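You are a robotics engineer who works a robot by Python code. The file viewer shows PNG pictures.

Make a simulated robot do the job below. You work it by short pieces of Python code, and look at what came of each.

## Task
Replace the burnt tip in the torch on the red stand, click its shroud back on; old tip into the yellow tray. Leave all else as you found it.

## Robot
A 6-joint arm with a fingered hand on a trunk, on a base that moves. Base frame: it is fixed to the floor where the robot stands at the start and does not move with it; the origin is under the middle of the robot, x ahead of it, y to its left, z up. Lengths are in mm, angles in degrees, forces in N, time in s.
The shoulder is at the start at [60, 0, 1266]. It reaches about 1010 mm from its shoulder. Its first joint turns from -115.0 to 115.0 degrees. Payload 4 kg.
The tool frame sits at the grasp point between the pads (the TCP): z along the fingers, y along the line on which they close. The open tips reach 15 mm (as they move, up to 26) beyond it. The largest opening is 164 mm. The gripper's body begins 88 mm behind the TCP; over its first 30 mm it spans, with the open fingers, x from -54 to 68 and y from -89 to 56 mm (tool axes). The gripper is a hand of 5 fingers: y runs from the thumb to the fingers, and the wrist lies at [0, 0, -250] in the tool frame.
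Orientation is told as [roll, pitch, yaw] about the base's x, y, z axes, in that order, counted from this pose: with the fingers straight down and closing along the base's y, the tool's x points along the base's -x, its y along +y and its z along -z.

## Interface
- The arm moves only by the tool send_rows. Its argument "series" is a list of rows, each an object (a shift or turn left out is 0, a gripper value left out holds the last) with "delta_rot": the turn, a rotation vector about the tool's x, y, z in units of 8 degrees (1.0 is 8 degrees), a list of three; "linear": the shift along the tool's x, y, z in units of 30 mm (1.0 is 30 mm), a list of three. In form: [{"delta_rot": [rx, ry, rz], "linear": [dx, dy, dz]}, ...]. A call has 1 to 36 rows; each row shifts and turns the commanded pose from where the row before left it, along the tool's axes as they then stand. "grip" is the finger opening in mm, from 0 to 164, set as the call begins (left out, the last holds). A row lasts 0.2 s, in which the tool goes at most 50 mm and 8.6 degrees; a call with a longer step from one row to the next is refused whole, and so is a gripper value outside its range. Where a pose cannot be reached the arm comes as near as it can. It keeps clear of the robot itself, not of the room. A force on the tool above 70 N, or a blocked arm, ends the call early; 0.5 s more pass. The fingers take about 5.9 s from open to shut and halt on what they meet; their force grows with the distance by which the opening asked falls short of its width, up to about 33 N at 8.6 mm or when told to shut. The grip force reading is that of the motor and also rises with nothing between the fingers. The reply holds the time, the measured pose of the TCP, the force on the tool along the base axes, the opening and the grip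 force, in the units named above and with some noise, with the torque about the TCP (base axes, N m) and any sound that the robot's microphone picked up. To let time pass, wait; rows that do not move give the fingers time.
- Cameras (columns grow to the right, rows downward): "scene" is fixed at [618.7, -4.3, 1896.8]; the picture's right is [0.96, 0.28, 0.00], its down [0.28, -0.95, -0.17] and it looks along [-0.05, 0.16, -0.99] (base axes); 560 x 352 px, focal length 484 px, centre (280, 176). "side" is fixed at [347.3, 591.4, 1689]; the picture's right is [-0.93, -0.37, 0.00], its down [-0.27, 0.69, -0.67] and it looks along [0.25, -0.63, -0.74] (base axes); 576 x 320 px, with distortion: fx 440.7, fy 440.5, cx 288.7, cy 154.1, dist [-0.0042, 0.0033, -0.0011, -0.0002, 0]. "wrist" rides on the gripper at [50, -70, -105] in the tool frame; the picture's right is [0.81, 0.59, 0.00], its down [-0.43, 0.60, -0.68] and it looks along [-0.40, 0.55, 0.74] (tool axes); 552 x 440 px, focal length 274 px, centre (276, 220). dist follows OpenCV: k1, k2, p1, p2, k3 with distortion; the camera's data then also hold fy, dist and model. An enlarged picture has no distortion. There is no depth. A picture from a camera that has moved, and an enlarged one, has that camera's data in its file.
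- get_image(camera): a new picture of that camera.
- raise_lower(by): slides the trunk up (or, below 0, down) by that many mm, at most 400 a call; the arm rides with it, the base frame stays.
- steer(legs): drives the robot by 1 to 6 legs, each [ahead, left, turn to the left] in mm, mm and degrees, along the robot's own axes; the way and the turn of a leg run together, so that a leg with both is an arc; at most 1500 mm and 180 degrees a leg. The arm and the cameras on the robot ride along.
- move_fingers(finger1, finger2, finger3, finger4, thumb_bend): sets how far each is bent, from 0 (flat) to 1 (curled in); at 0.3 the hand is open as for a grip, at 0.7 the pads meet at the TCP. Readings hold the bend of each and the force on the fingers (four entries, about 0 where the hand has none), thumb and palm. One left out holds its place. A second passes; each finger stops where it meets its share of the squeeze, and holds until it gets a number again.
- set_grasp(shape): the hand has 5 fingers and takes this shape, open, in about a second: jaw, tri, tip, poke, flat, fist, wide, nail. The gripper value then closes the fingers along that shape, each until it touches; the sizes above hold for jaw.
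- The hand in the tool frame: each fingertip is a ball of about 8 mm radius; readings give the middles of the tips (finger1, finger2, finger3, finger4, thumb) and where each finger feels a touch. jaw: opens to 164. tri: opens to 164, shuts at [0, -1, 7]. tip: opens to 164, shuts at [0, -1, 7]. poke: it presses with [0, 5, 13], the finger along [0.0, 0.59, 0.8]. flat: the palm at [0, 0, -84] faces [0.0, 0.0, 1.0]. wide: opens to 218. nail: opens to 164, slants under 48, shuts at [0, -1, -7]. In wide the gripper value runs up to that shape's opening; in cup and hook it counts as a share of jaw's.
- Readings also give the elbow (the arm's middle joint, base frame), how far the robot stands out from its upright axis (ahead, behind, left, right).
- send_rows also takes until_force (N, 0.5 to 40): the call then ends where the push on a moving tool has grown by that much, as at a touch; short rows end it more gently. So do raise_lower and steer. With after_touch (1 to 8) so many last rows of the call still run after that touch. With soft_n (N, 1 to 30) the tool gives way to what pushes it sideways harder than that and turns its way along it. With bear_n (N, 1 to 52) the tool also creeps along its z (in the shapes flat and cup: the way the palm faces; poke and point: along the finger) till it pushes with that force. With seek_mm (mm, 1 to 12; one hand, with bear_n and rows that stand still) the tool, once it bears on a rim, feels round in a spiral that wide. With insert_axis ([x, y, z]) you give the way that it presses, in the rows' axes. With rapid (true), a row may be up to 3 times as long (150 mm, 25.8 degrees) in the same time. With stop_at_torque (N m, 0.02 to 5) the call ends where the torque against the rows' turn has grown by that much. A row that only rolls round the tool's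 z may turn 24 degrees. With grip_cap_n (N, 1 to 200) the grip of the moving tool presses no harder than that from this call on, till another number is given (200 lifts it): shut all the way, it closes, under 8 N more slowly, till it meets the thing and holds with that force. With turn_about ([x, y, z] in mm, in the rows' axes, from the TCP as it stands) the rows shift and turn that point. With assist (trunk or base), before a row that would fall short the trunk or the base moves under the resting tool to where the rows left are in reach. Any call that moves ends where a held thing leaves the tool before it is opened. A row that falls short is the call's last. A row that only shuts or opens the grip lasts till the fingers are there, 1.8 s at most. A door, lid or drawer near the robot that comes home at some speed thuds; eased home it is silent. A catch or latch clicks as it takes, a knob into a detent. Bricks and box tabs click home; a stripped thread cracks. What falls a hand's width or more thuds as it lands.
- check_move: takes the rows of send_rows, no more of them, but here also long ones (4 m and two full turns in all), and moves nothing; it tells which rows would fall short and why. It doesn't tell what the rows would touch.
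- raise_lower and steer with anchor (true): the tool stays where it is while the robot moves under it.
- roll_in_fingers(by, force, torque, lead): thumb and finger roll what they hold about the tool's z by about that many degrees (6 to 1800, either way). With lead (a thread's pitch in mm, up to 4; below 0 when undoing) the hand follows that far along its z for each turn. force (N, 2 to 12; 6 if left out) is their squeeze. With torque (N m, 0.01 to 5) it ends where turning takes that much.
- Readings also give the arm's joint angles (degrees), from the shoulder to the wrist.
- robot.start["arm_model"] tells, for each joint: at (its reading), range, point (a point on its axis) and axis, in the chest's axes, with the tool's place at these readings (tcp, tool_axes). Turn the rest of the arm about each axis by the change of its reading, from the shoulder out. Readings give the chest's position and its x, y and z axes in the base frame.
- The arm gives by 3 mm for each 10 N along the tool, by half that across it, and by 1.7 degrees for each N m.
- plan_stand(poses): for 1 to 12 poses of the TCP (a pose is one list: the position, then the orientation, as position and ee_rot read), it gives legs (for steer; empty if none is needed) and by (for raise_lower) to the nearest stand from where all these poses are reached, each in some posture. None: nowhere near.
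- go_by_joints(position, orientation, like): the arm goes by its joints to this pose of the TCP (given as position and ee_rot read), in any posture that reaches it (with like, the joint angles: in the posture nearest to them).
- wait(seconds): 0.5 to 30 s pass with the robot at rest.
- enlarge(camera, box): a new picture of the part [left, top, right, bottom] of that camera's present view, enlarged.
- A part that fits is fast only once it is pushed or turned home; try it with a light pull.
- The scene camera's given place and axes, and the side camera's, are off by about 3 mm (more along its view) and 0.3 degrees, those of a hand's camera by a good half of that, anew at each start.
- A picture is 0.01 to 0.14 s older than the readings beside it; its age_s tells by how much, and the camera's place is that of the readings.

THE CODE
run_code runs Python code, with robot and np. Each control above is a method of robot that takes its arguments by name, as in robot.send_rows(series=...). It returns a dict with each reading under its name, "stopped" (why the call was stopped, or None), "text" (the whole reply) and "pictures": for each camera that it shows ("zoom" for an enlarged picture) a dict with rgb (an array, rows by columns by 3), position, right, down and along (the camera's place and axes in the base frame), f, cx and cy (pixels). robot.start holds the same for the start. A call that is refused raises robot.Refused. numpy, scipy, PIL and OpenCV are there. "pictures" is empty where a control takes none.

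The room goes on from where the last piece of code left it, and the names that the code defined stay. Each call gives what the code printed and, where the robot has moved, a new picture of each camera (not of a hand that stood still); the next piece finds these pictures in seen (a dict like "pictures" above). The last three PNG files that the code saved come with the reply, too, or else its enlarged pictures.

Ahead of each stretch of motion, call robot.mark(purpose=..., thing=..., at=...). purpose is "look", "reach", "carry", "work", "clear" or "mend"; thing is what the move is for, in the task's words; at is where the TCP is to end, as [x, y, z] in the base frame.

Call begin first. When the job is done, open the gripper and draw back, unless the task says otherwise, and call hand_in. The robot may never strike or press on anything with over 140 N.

Request:
begin()

```text
The code runs in /workdir/runs/start0.
clock: 0.0
position: [416.9, -155.3, 1184.1]
ee_rot: [0.1, 0.0, 0.0]
contact_force: [0.0, -0.3, 0.8]
wrist_torque: [0.0, 0.04, -0.02]
gripper_width: 164.0
grip_force: 0.1
shape: jaw
bend: [0.3, 0.3, 0.3, 0.3, 0.3]
finger forces: [0.0, 0.0, 0.1, 0.0, 0.0, 0.1]
fingertips: [[85.0, -27.6, 7.2], [53.4, 72.6, 6.5], [-52.4, 72.4, 7.2], [-85.8, -28.7, 7.3], [0.5, -90.1, 6.8]]
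joint angles: [23.6, -1.8, 0.0, 124.5, 0.0, 57.3, -113.5]
elbow: [82.6, -11.8, 1620.1]
trunk travel left (down, up): [-794.0, 196.0]
robot x, y, heading: [-0.9, -1.5, -0.2]
stands out: [514.0, 308.0, 308.0, 308.0]
chest position: [0.6, 0.2, 1265.3]
chest axes: [[1.0, 0.0, -0.0006], [0.0, 1.0, -0.0004], [0.0006, 0.0004, 1.0]]
at 0 s; pictures: scene, wrist, side
```

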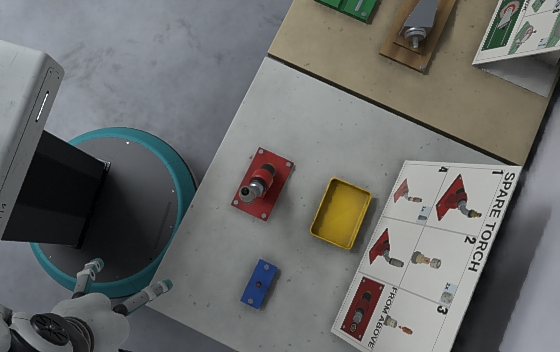

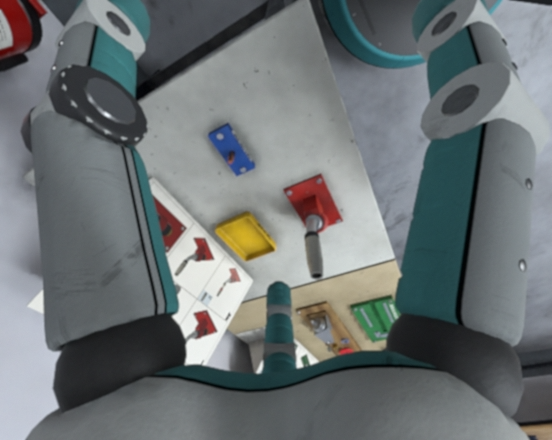

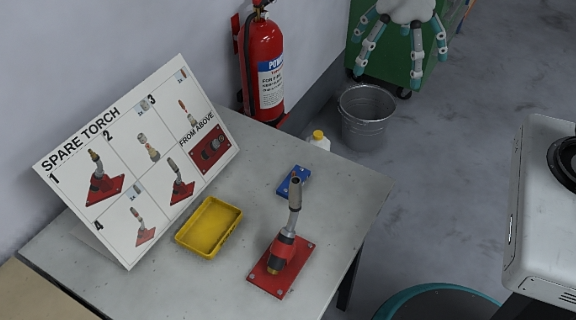

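```python
from PIL import Image
import numpy as np
def save(r,name,key='zoom',scale=1):
    p=r['pictures'][key]
    im=Image.fromarray(p['rgb'].astype(np.uint8))
    if scale!=1: im=im.resize((int(im.width*scale),int(im.height*scale)),Image.LANCZOS)
    im.save(name); return p
print({k:v for k,v in robot.start.items() if k!='pictures'})
r=robot.enlarge(camera='side',box=[25,45,250,280]); p=save(r,'a.png'); print(p['rgb'].shape)
r=robot.enlarge(camera='scene',box=[325,150,525,352]); p=save(r,'b.png'); print(p['rgb'].shape)
r=robot.enlarge(camera='side',box=[230,155,340,305]); p=save(r,'c.png'); print(p['rgb'].shape)
print({k:v for k,v in p.items() if k!='rgb'})
```

```text
{'stopped': None, 'text': 'clock: 0.0\nposition: [416.9, -155.3, 1184.1]\nee_rot: [0.1, 0.0, 0.0]\ncontact_force: [0.0, -0.3, 0.8]\nwrist_torque: [0.0, 0.04, -0.02]\ngripper_width: 164.0\ngrip_force: 0.1\nshape: jaw\nbend: [0.3, 0.3, 0.3, 0.3, 0.3]\nfinger forces: [0.0, 0.0, 0.1, 0.0, 0.0, 0.1]\nfingertips: [[85.0, -27.6, 7.2], [53.4, 72.6, 6.5], [-52.4, 72.4, 7.2], [-85.8, -28.7, 7.3], [0.5, -90.1, 6.8]]\njoint angles: [23.6, -1.8, 0.0, 124.5, 0.0, 57.3, -113.5]\nelbow: [82.6, -11.8, 1620.1]\ntrunk travel left (down, up): [-794.0, 196.0]\nrobot x, y, heading: [-0.9, -1.5, -0.2]\nstands out: [514.0, 308.0, 308.0, 308.0]\nchest position: [0.6, 0.2, 1265.3]\nchest axes: [[1.0, 0.0, -0.0006], [0.0, 1.0, -0.0004], [0.0006, 0.0004, 1.0]]', 'clock': 0.0, 'position': [416.9, -155.3, 1184.1], 'ee_rot': [0.1, 0.0, 0.0], 'contact_force': [0.0, -0.3, 0.8], 'wrist_torque': [0.0, 0.04, -0.02], 'gripper_width': 164.0, 'grip_force': 0.1, 'shape': 'jaw', 'bend': [0.3, 0.3, 0.3, 0.3, 0.3], 'finger forces': [0.0, 0.0, 0.1, 0.0, 0.0, 0.1], 'fingertips': [[85.0, -27.6, 7.2], [53.4, 72.6, 6.5], [-52.4, 72.4, 7.2], [-85.8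, -28.7, 7.3], [0.5, -90.1, 6.8]], 'joint angles': [23.6, -1.8, 0.0, 124.5, 0.0, 57.3, -113.5], 'elbow': [82.6, -11.8, 1620.1], 'trunk travel left (down, up)': [-794.0, 196.0], 'robot x, y, heading': [-0.9, -1.5, -0.2], 'stands out': [514.0, 308.0, 308.0, 308.0], 'chest position': [0.6, 0.2, 1265.3], 'chest axes': [[1.0, 0.0, -0.0006], [0.0, 1.0, -0.0004], [0.0006, 0.0004, 1.0]], 'arm_model': {'at': [23.56, -1.85, 0.0, 124.51, -0.02, 57.34, -113.54], 'range': [[-112.0, 112.0], [-18.0, 155.0], [0.0, 0.0], [2.0, 147.0], [-164.0, 164.0], [-81.0, 81.0], [-172.0, 172.0]], 'point': [[59.3, -0.5, -99.6], [59.2, -0.5, 0.4], [56.0, 0.8, 106.1], [84.3, -11.7, 354.2], [203.4, -63.6, 317.3], [415.6, -156.0, 169.0], [415.6, -156.0, 99.0]], 'axis': [[0.0006, 0.0004, -1.0], [0.3997, 0.9167, 0.0006], [0.0, 0.0, 0.0], [0.3997, 0.9167, 0.0006], [0.7721, -0.3363, -0.5393], [0.3995, 0.9167, 0.0004], [0.0006, 0.0002, -1.0]], 'slides': [False, False, False, False, False, False, False], 'tcp': [415.7, -156.0, -81.0], 'tool_axes': [[-1.0, 0.0001, -0.0006], [0.0001, 1.0, 0.0002], [0.0006, 0.0002, -1.0]]}}
(320, 576, 3)
(352, 560, 3)
(320, 576, 3)
{'position': array([ 347.3,  591.4, 1689. ]), 'right': array([-0.9293, -0.3694,  0.    ]), 'down': array([-0.2727,  0.686 , -0.6746]), 'along': array([ 0.2492, -0.6269, -0.7382]), 'f': 938.2, 'cx': 295.8, 'cy': -2.1, 'age_s': 0.038}
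at 0 s; pictures: a.png, b.png, c.png
```

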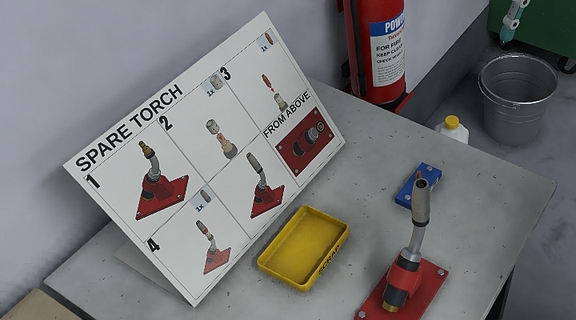

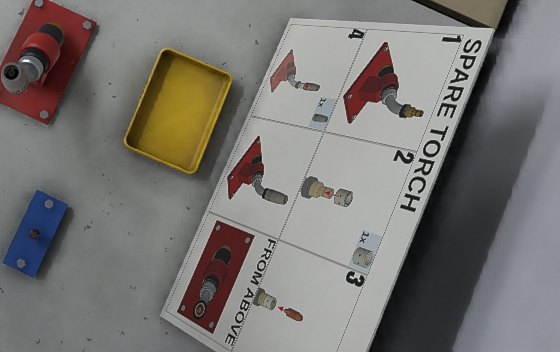

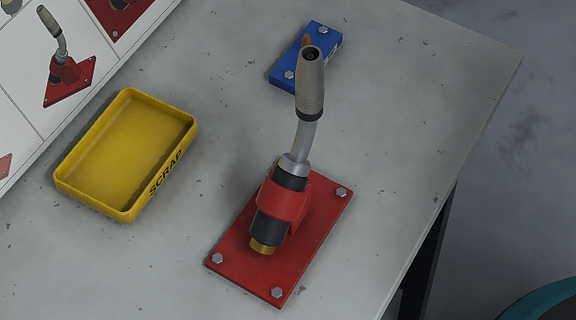

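```python
r=robot.enlarge(camera='side',box=[45,135,150,215]); p=save(r,'a.png',scale=2)
r=robot.enlarge(camera='side',box=[105,90,195,170]); p=save(r,'b.png',scale=2)
r=robot.enlarge(camera='side',box=[145,60,235,140]); p=save(r,'c.png',scale=2)
```

```text
at 0 s; pictures: a.png, b.png, c.png
```

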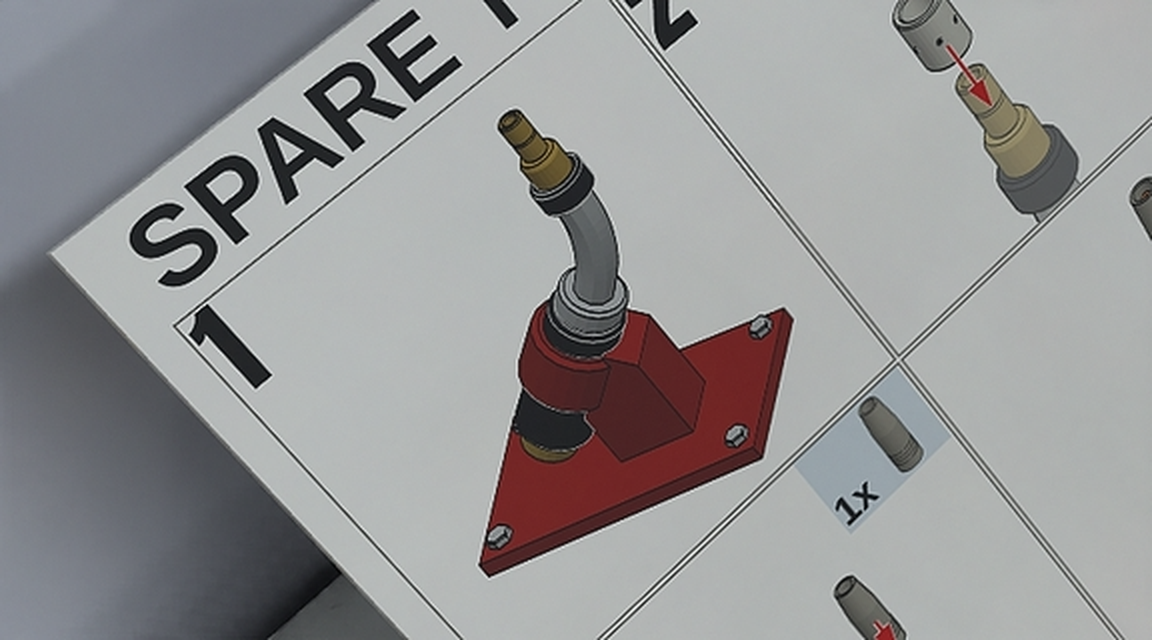

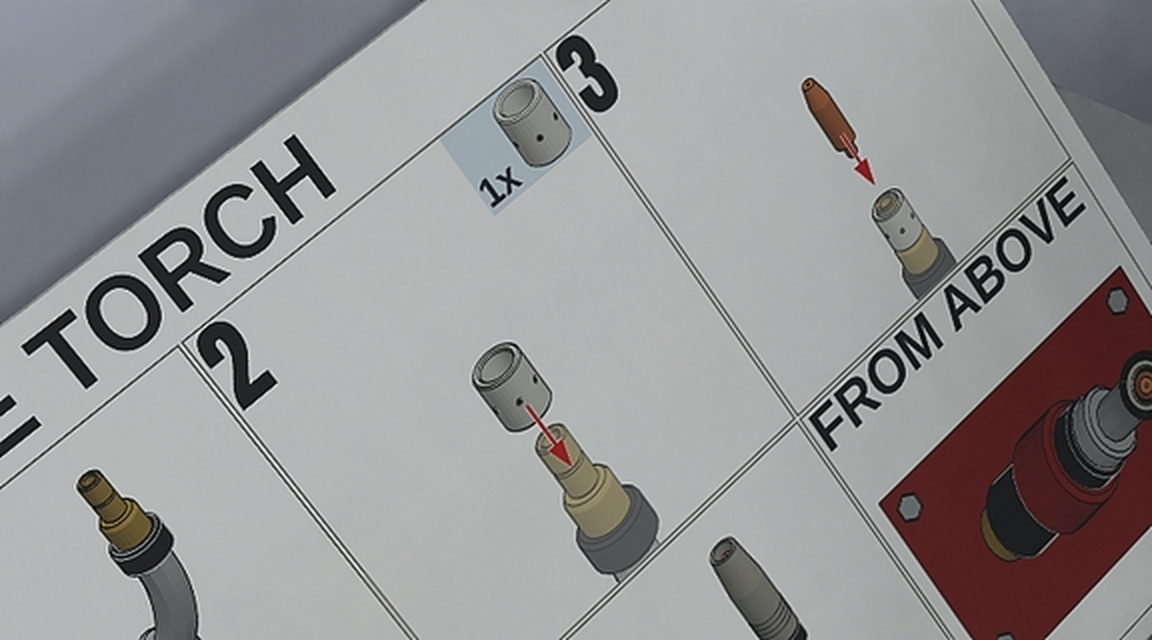

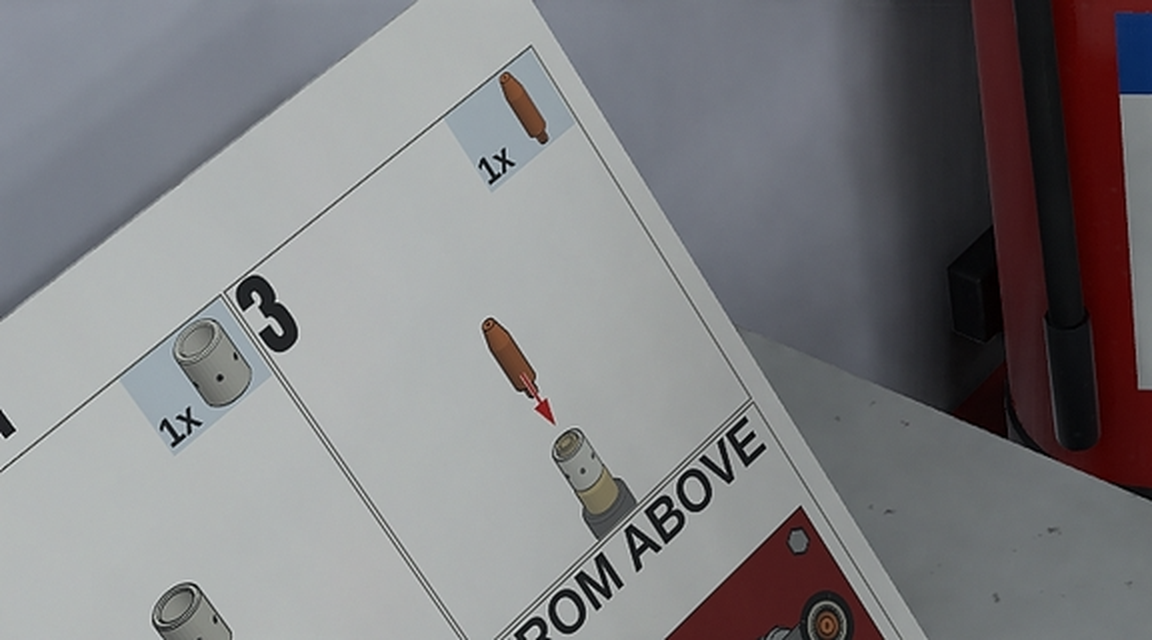

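```python
r=robot.enlarge(camera='side',box=[90,175,185,255]); p=save(r,'a.png',scale=2)
r=robot.enlarge(camera='side',box=[150,115,245,210]); p=save(r,'b.png',scale=2)
r=robot.enlarge(camera='scene',box=[370,240,470,345]); p=save(r,'c.png',scale=2)
```

```text
at 0 s; pictures: a.png, b.png, c.png
```

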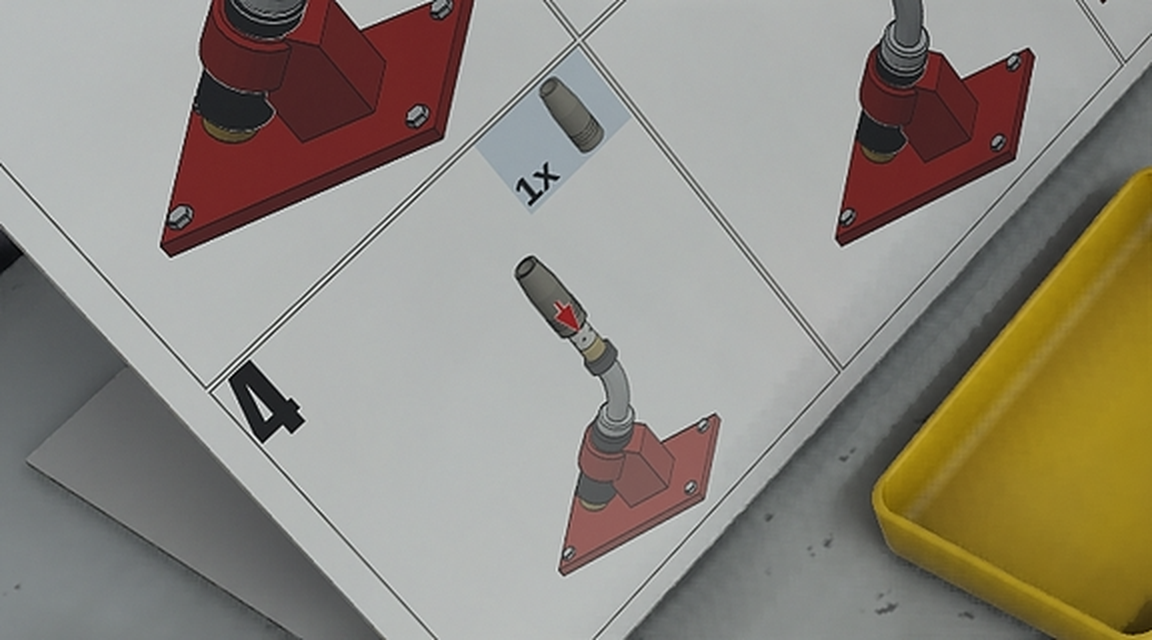

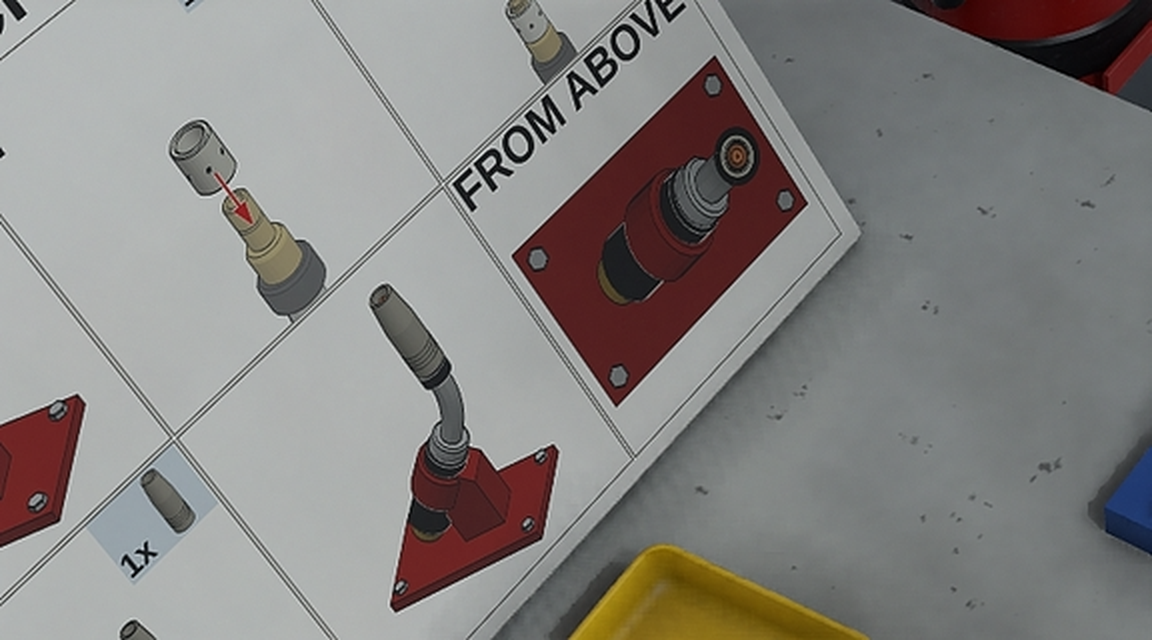

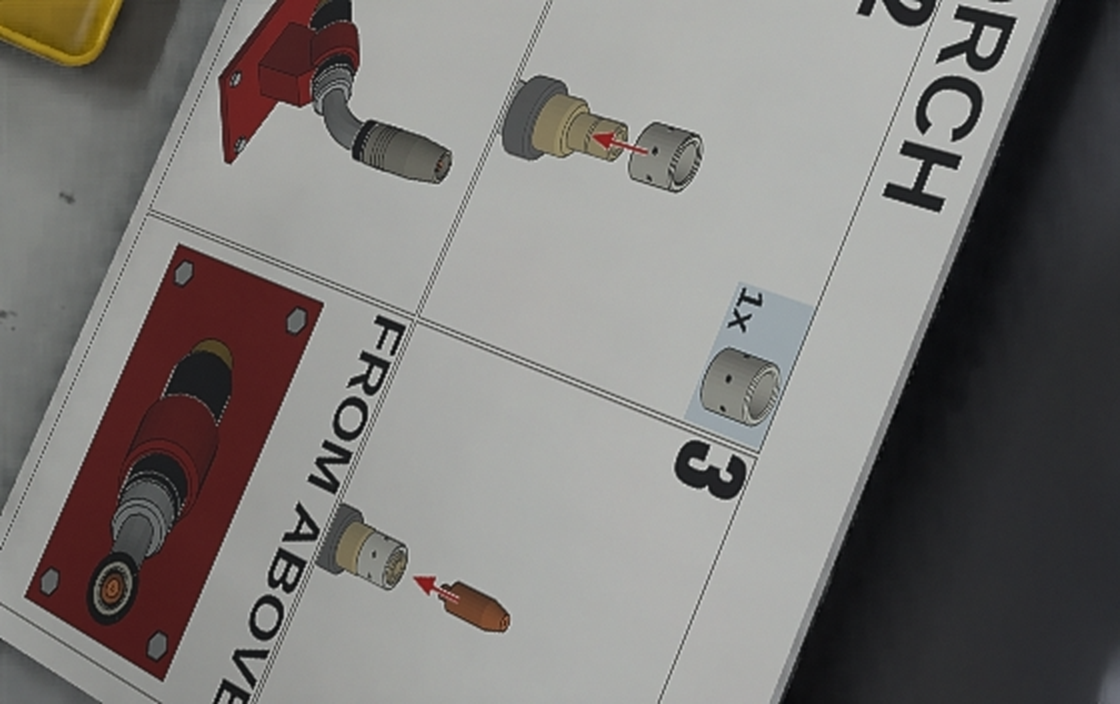

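```python
r=robot.enlarge(camera='side',box=[250,160,346,214]); p=save(r,'a.png',scale=2);pa=p
r=robot.enlarge(camera='scene',box=[215,145,315,225]); p=save(r,'b.png',scale=2);pb=p
r=robot.enlarge(camera='scene',box=[213,255,307,314]); p=save(r,'c.png',scale=2);pc=p
```

```text
at 0 s; pictures: a.png, b.png, c.png
```

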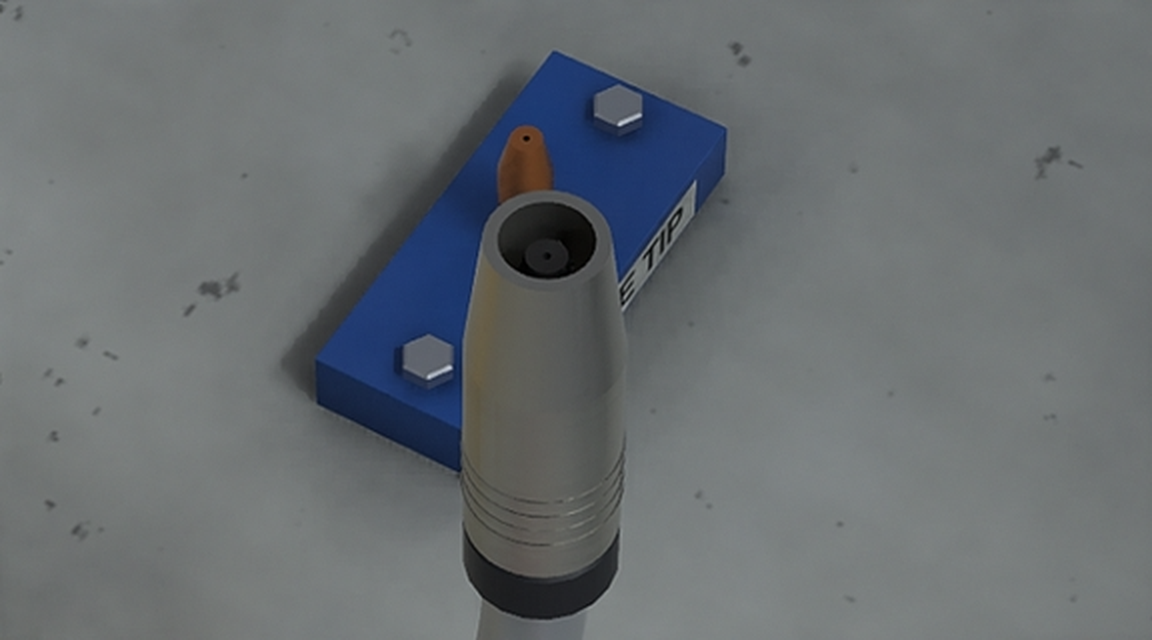

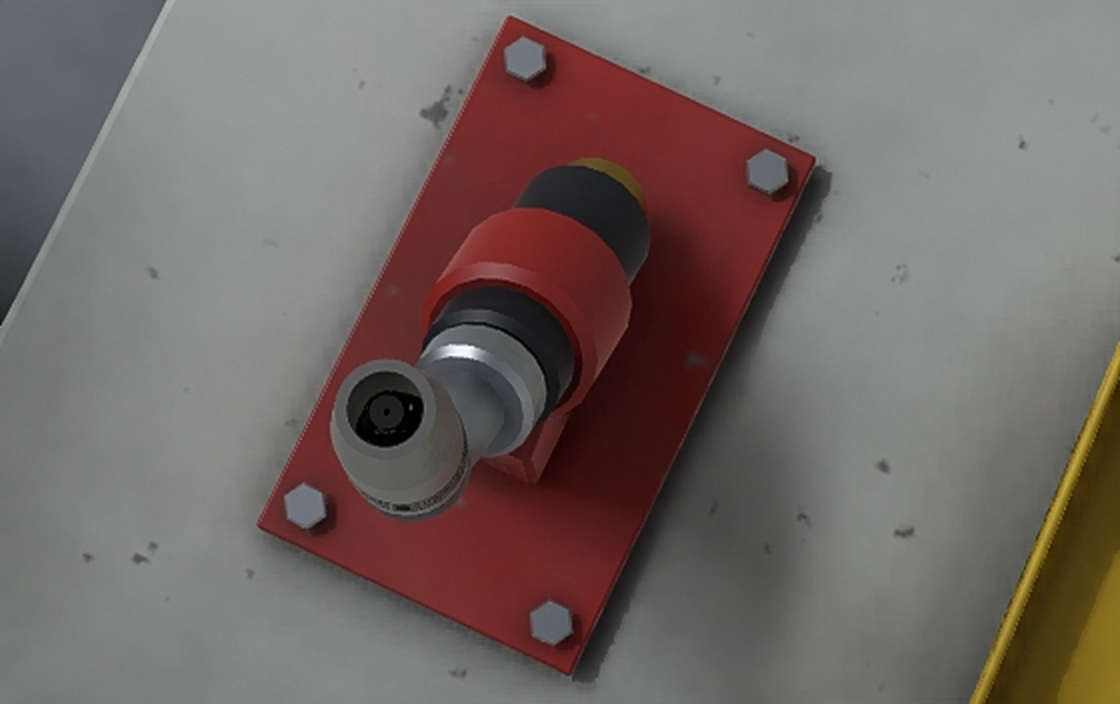

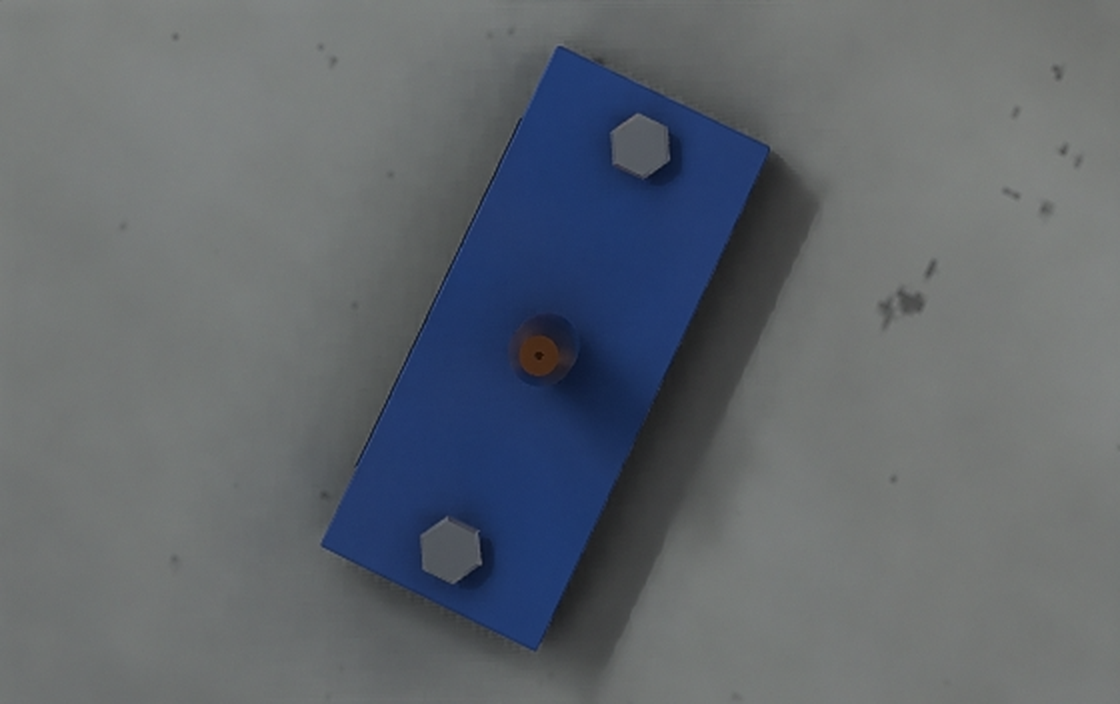

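```python
def ray(p,u,v,s=1):
    # u,v in picture scaled by s
    u=u/s; v=v/s
    d=np.array(p['along'])+np.array(p['right'])*(u-p['cx'])/p['f']+np.array(p['down'])*(v-p['cy'])/p.get('fy',p['f'])
    return np.array(p['position'],float), d/np.linalg.norm(d)
def tri(*rays):
    A=np.zeros((3,3));b=np.zeros(3)
    for o,d in rays:
        M=np.eye(3)-np.outer(d,d);A+=M;b+=M@o
    x=np.linalg.solve(A,b)
    return x.round(1),[round(float(np.linalg.norm(np.cross(x-o,d))),2) for o,d in rays]
def proj(p,X,s=1):
    v=np.array(X)-p['position'];z=v@p['along']
    return np.array([p['cx']+p['f']*(v@p['right'])/z,p['cy']+p.get('fy',p['f'])*(v@p['down'])/z])*s
def onz(r,z):
    o,d=r;return o+d*(z-o[2])/d[2]
print('shroud top',tri(ray(pa,547,240,2),ray(pb,385,409,2)))
print('old tip top',tri(ray(pa,547,256,2),ray(pb,386,412,2)))
print('new tip top',tri(ray(pa,526,138,2),ray(pc,539,356,2)))
print('bolt1',tri(ray(pa,618,104,2),ray(pc,450,551,2)))
print('bolt2',tri(ray(pa,428,356,2),ray(pc,640,146,2)))
print('c',tri(ray(pa,554,51,2),ray(pc,536,651,2)))
print('c',tri(ray(pa,727,128,2),ray(pc,321,545,2)))
print('c',tri(ray(pa,316,360,2),ray(pc,770,148,2)))
r=robot.enlarge(camera='wrist',box=[260,170,370,285]); pw1=save(r,'a.png',scale=2)
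r=robot.enlarge(camera='wrist',box=[185,112,277,186]); pw2=save(r,'b.png',scale=2)
r=robot.enlarge(camera='side',box=[215,210,345,305]); pd=save(r,'c.png',scale=2)
print({k:v for k,v in pw1.items() if k!='rgb'})
print({k:v for k,v in pb.items() if k!='rgb'})
```

```text
shroud top (array([ 528.4,   91.5, 1033.6]), [3.31, 3.31])
old tip top (array([ 528.3,   91.4, 1029.4]), [3.33, 3.33])
new tip top (array([593.7, -70.8, 851.6]), [3.07, 3.07])
bolt1 (array([ 587.3, -110.4,  822.3]), [2.94, 2.94])
bolt2 (array([599.9, -31.4, 821.4]), [3.28, 3.28])
c (array([ 607.3, -123.3,  817.7]), [2.89, 2.89])
c (array([ 564.2, -116.6,  817.5]), [2.81, 2.81])
c (array([622.8, -25.1, 816.7]), [3.26, 3.26])
{'position': array([ 368.1, -225.4, 1289.3]), 'right': array([-8.091e-01,  5.877e-01,  6.000e-04]), 'down': array([0.4331, 0.5955, 0.6767]), 'along': array([ 0.3973,  0.5478, -0.7362]), 'f': 1046.3, 'cx': 126.8, 'cy': 191.3, 'age_s': 0.028}
{'position': array([ 618.7,   -4.3, 1896.8]), 'right': array([0.959 , 0.2833, 0.    ]), 'down': array([ 0.2794, -0.9457, -0.166 ]), 'along': array([-0.047 ,  0.1592, -0.9861]), 'f': 2127.6, 'cx': 346.0, 'cy': 136.4, 'age_s': 0.03}
at 0 s; pictures: a.png, b.png, c.png
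```

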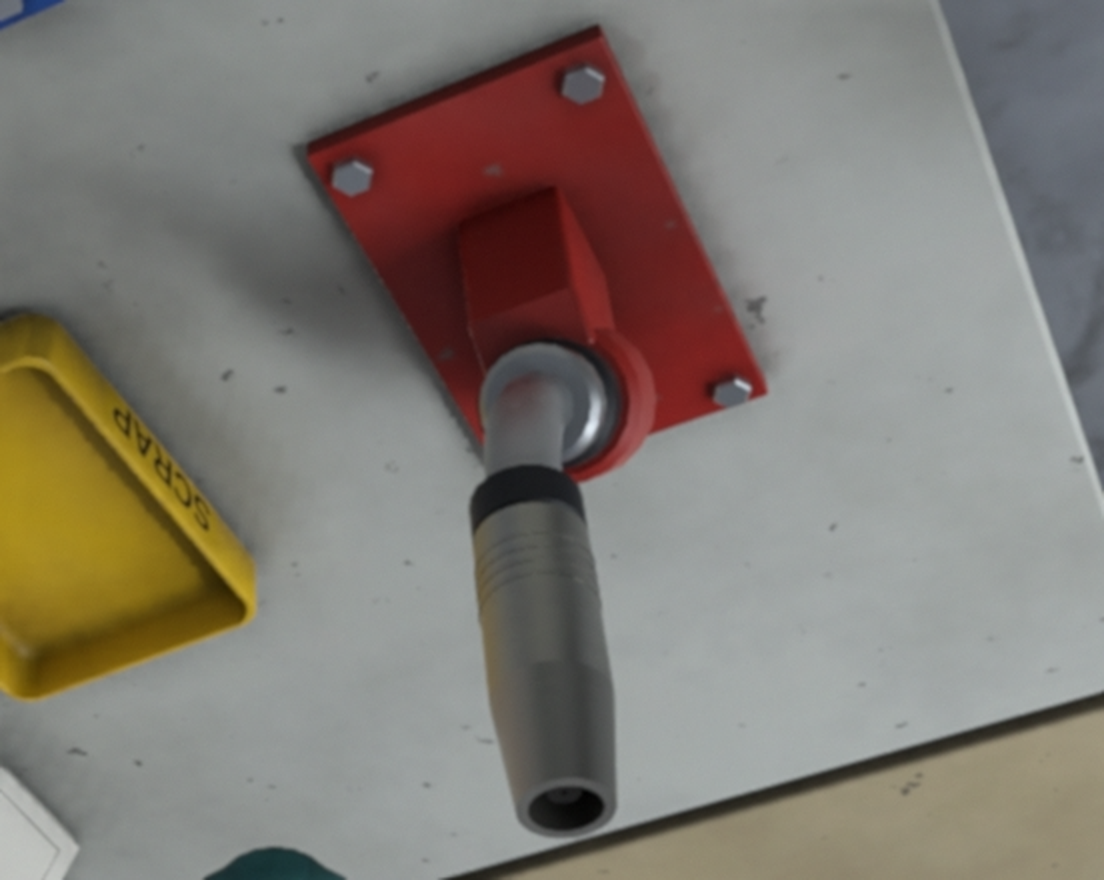

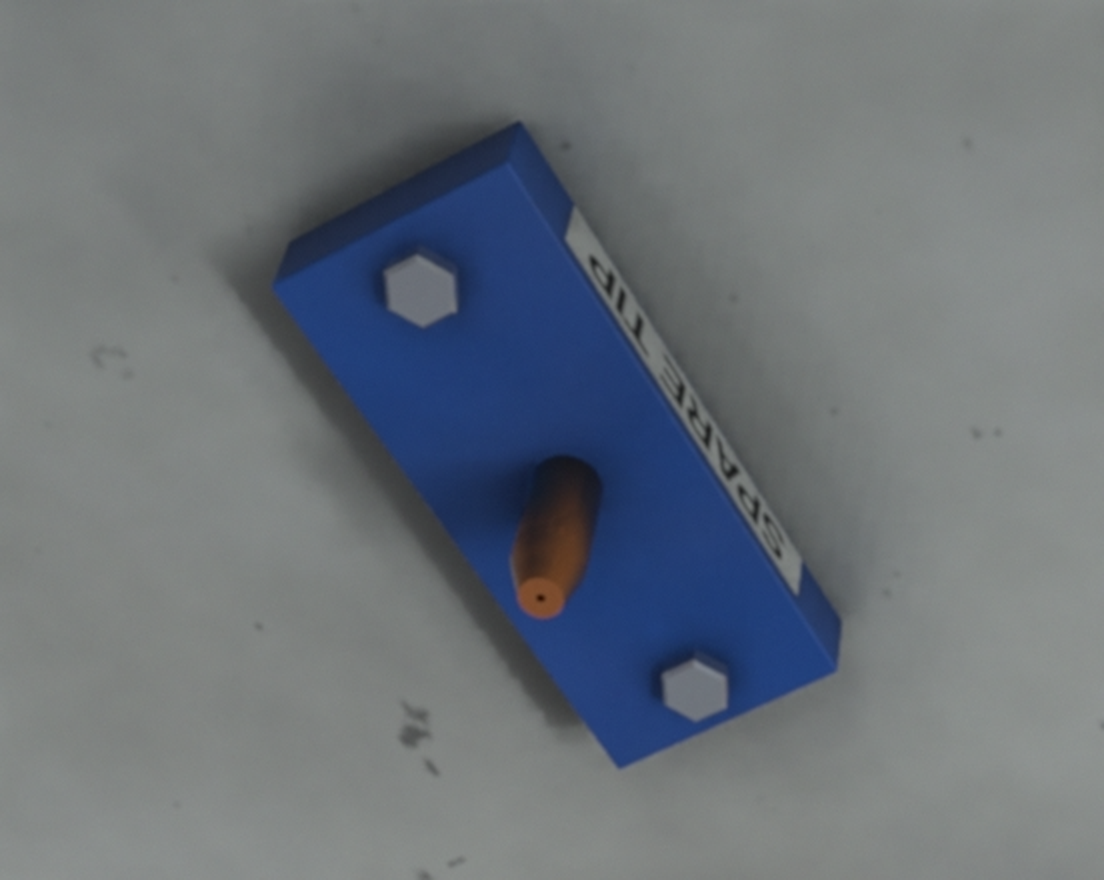

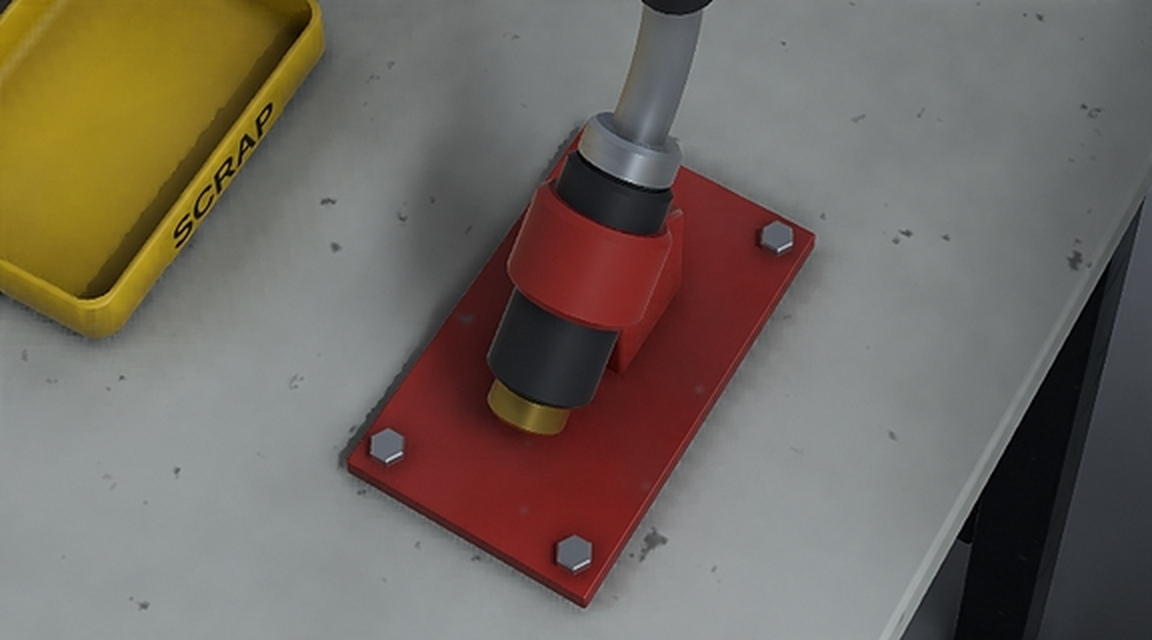

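```python
from scipy.optimize import least_squares
from scipy.spatial.transform import Rotation as Rot
obs=[] # (name, cam, pic, u,v,s)
def add(n,*l):
    for c,p,u,v in l: obs.append((n,c,p,u,v,2))
add('shroud',('side',pa,547,240),('scene',pb,385,409),('wrist',pw1,566,806))
add('old',('side',pa,547,256),('scene',pb,386,412),('wrist',pw1,564,793))
add('new',('side',pa,526,138),('scene',pc,539,356),('wrist',pw2,540,598))
add('b1',('side',pa,618,104),('scene',pc,450,551),('wrist',pw2,421,292))
add('b2',('side',pa,428,356),('scene',pc,640,146),('wrist',pw2,695,690))
add('c1',('side',pa,554,51),('scene',pc,536,651),('wrist',pw2,274,286))
add('c2',('side',pa,727,128),('scene',pc,321,545),('wrist',pw2,509,162))
add('c3',('side',pa,316,360),('scene',pc,770,148),('wrist',pw2,620,768))
add('r1',('side',pd,574,551),('scene',pb,525,59),('wrist',pw1,732,393))
add('r2',('side',pd,387,444),('scene',pb,767,171))
add('r3',('side',pd,777,235),('scene',pb,305,506),('wrist',pw1,583,85))
add('r4',('scene',pb,551,623),('wrist',pw1,352,179))
def corr(p,d):
    B=np.array([p['right'],p['down'],p['along']]).T
    q=dict(p);q['position']=p['position']+B@d[:3]
    B2=B@Rot.from_rotvec(np.radians(d[3:])).as_matrix()
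    q['right'],q['down'],q['along']=B2.T
    return q
cams=['scene','side','wrist']
def BA():
    names=list(dict.fromkeys(o[0] for o in obs))
    X0=[tri(*[ray(o[2],o[3],o[4],o[5]) for o in obs if o[0]==n])[0] for n in names]
    sig=np.array([2,2,4,.25,.25,.25]*2+[1.2,1.2,2,.15,.15,.15])
    def res(x):
        D=x[:18].reshape(3,6);X=x[18:].reshape(-1,3);r=list(x[:18]/sig)
        for n,c,p,u,v,s in obs:
            o,d=ray(corr(p,D[cams.index(c)]),u,v,s)
            r+=list(np.cross(X[names.index(n)]-o,d)/0.3)
        return np.array(r)
    s=least_squares(res,np.r_[np.zeros(18),np.ravel(X0)])
    D=dict(zip(cams,s.x[:18].reshape(3,6)));X=dict(zip(names,s.x[18:].reshape(-1,3)))
    C=np.sqrt(np.diag(np.linalg.inv(s.jac.T@s.jac)))[18:].reshape(-1,3)
    print('cost',s.cost)
    for c in cams:print(c,D[c].round(2))
    for i,n in enumerate(names):print(n,X[n].round(1),C[i].round(1))
    return D,X
D,X=BA()
# overlay a vertical axis for the shroud
import cv2
def circ(im,p,c,rad,s=2,col=(0,255,0)):
    pts=np.array([proj(p,np.array(c)+rad*np.array([np.cos(t),np.sin(t),0]),s) for t in np.linspace(0,2*np.pi,60)])
    cv2.polylines(im,[(pts*8).astype(np.int32)],True,col,1,cv2.LINE_AA,3)
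def big(p,s=2): return cv2.resize(p['rgb'].astype(np.uint8),None,fx=s,fy=s,interpolation=cv2.INTER_CUBIC)
for nm,c,p in [('a','side',pa),('b','scene',pb),('c','wrist',pw1)]:
    im=big(p);q=corr(p,D[c])
    for dz,rad in [(0,10.3),(-25,13),(-72,13),(-82,13)]:
        circ(im,q,X['shroud']+[0,0,dz],rad)
    Image.fromarray(im).save(nm+'.png')
```

```text
cost 6.009067308149169
scene [ 0.65 -2.05  0.43  0.26  0.09  0.36]
side [ 2.37  0.79  1.07 -0.25  0.12 -0.1 ]
wrist [-1.02  0.13 -0.34 -0.01 -0.07  0.08]
shroud [ 525.2   96.8 1033.7] [1.5 1.7 2.1]
old [ 525.2   96.9 1030.1] [1.5 1.7 2.1]
new [589.6 -65.1 851. ] [1.9 1.7 3.2]
b1 [ 583.1 -104.5  821.6] [2.  1.7 3.5]
b2 [595.9 -25.8 820.9] [2.  1.8 3.3]
c1 [ 602.9 -117.4  816.9] [2.  1.8 3.6]
c2 [ 560.  -110.5  817.1] [1.9 1.7 3.5]
c3 [618.8 -19.5 816.2] [2.  1.8 3.4]
r1 [509.6 220.6 811.8] [1.8 2.2 3.2]
r2 [578.6 209.5 812. ] [1.9 2.2 3.2]
r3 [488.8  92.4 812.5] [1.8 1.9 3.2]
r4 [557.9  81.1 813.2] [1.9 1.9 3.3]
at 0 s; pictures: a.png, b.png, c.png
```

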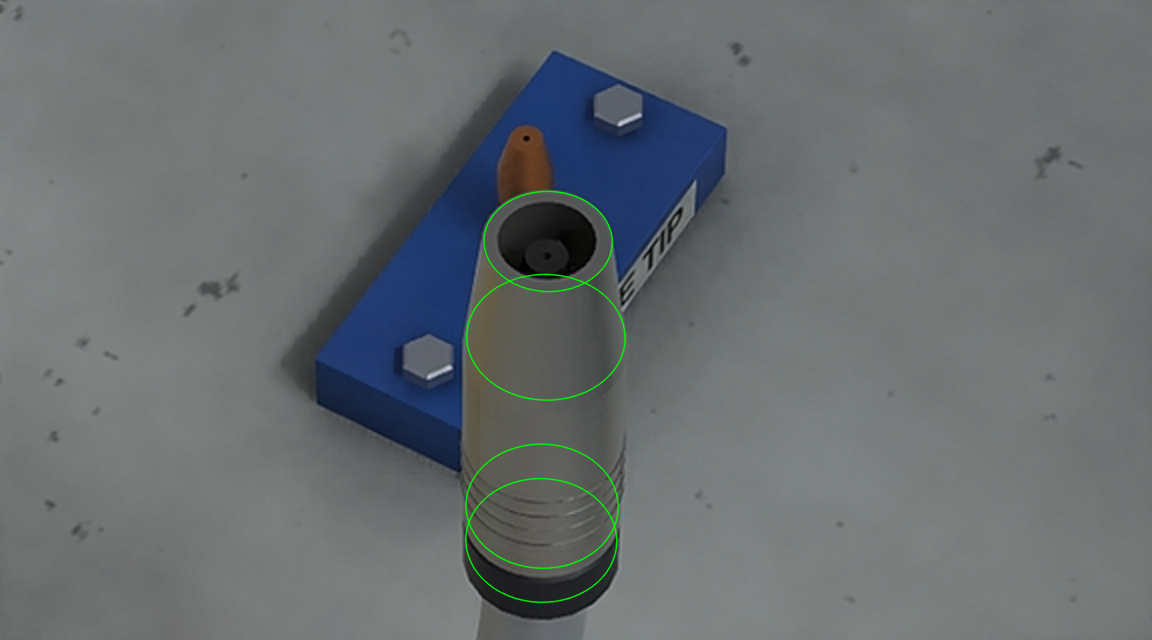

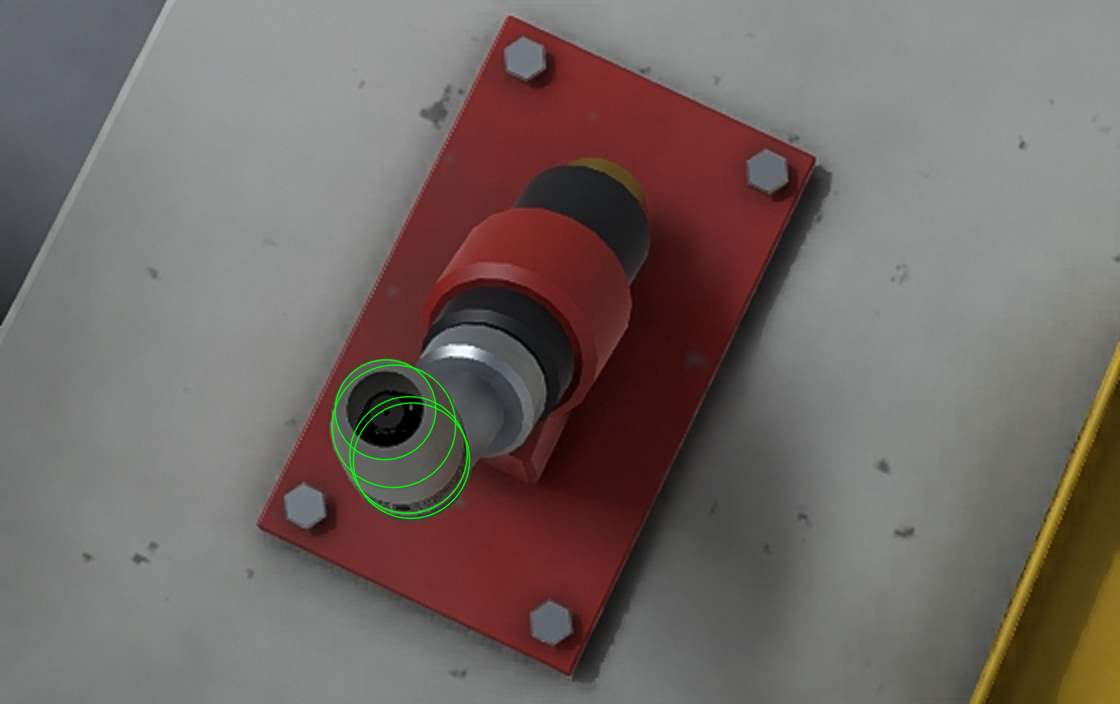

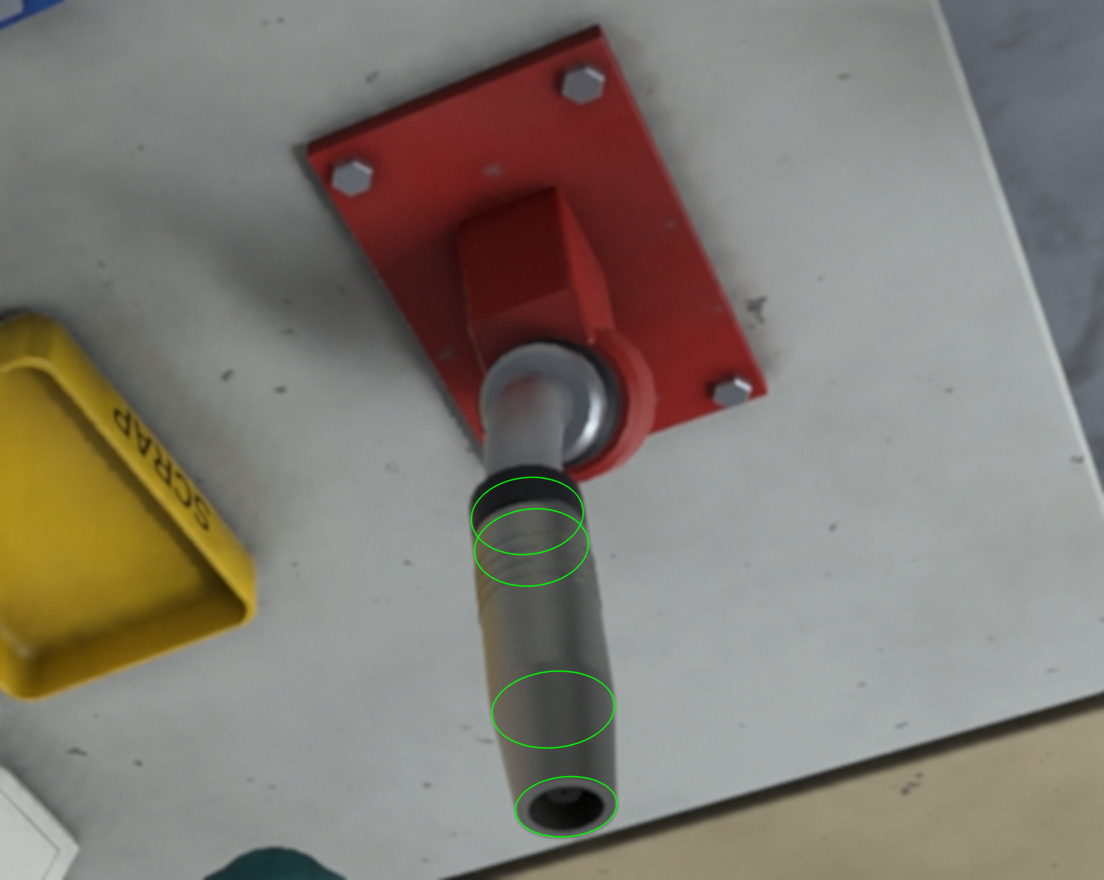

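```python
r=robot.get_image(camera='scene'); ps=r['pictures']['scene']; print([k for k in r])
q=corr(ps,D['scene'])
for n,uv,z in [('table edge',(267,57),802),('table edge',(142,302),802),('tray',(333,177),825),('tray',(373,194),825),('tray',(350,251),825),('tray',(309,234),825),('sign',(405,161),802),('sign',(331,331),802)]:
    print(n,onz(ray(q,*uv),z).round(0))
r=robot.enlarge(camera='side',box=[160,95,210,135]); save(r,'a.png',scale=2)
r=robot.enlarge(camera='scene',box=[375,305,425,345]); save(r,'b.png',scale=2)
im=big(pw2);q=corr(pw2,D['wrist'])
for dz,rad in [(0,3.3),(-11,5.8),(-34,5.8)]: circ(im,q,X['new']+[0,0,dz],rad)
for z in (800,802,804): print(z,proj(q,[*X['c2'][:2],z],2))
Image.fromarray(im).save('c.png')
R0=np.diag([-1.,1,-1])
def Rm(e): return Rot.from_euler('xyz',e,degrees=True).as_matrix()@R0
def rows_from(P,Rs):
    rows=[]
    for i in range(1,len(P)):
        rows.append({'linear':(Rs[i-1].T@(P[i]-P[i-1])/30).tolist(),'delta_rot':(np.degrees(Rot.from_matrix(Rs[i-1].T@Rs[i]).as_rotvec())/8).tolist()})
    return rows
P=[np.array(robot.start['position'])]+[np.array(x,float) for x in ([525,97,1090],[525,97,997],[520,-100,1000],[520,-100,840],[590,-65,835],[720,100,830])]
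Rs=[Rm([0,0,0])]+[Rm([0,0,-52])]*6
print(robot.check_move(series=rows_from(P,Rs))['text'])
```

```text
['stopped', 'text', 'taken', 'pictures']
table edge [456. 450. 802.]
table edge [ 353. -174.  802.]
tray [683. 207. 825.]
tray [779. 194. 825.]
tray [761.  58. 825.]
tray [665.  69. 825.]
sign [834. 294. 802.]
sign [ 768. -118.  802.]
800 [523.66407373 115.3128173 ]
802 [522.0072073 120.6926274]
804 [520.34052276 126.10431673]
every row is in reach
fingertips at the last pose, as now bent (base frame): [[645.0, 149.0, 824.0], [745.0, 186.0, 824.0], [810.0, 103.0, 824.0], [750.0, 15.0, 824.0], [649.0, 44.0, 824.0]]
at 0 s; pictures: scene, wrist, side, a.png, b.png, c.png
```

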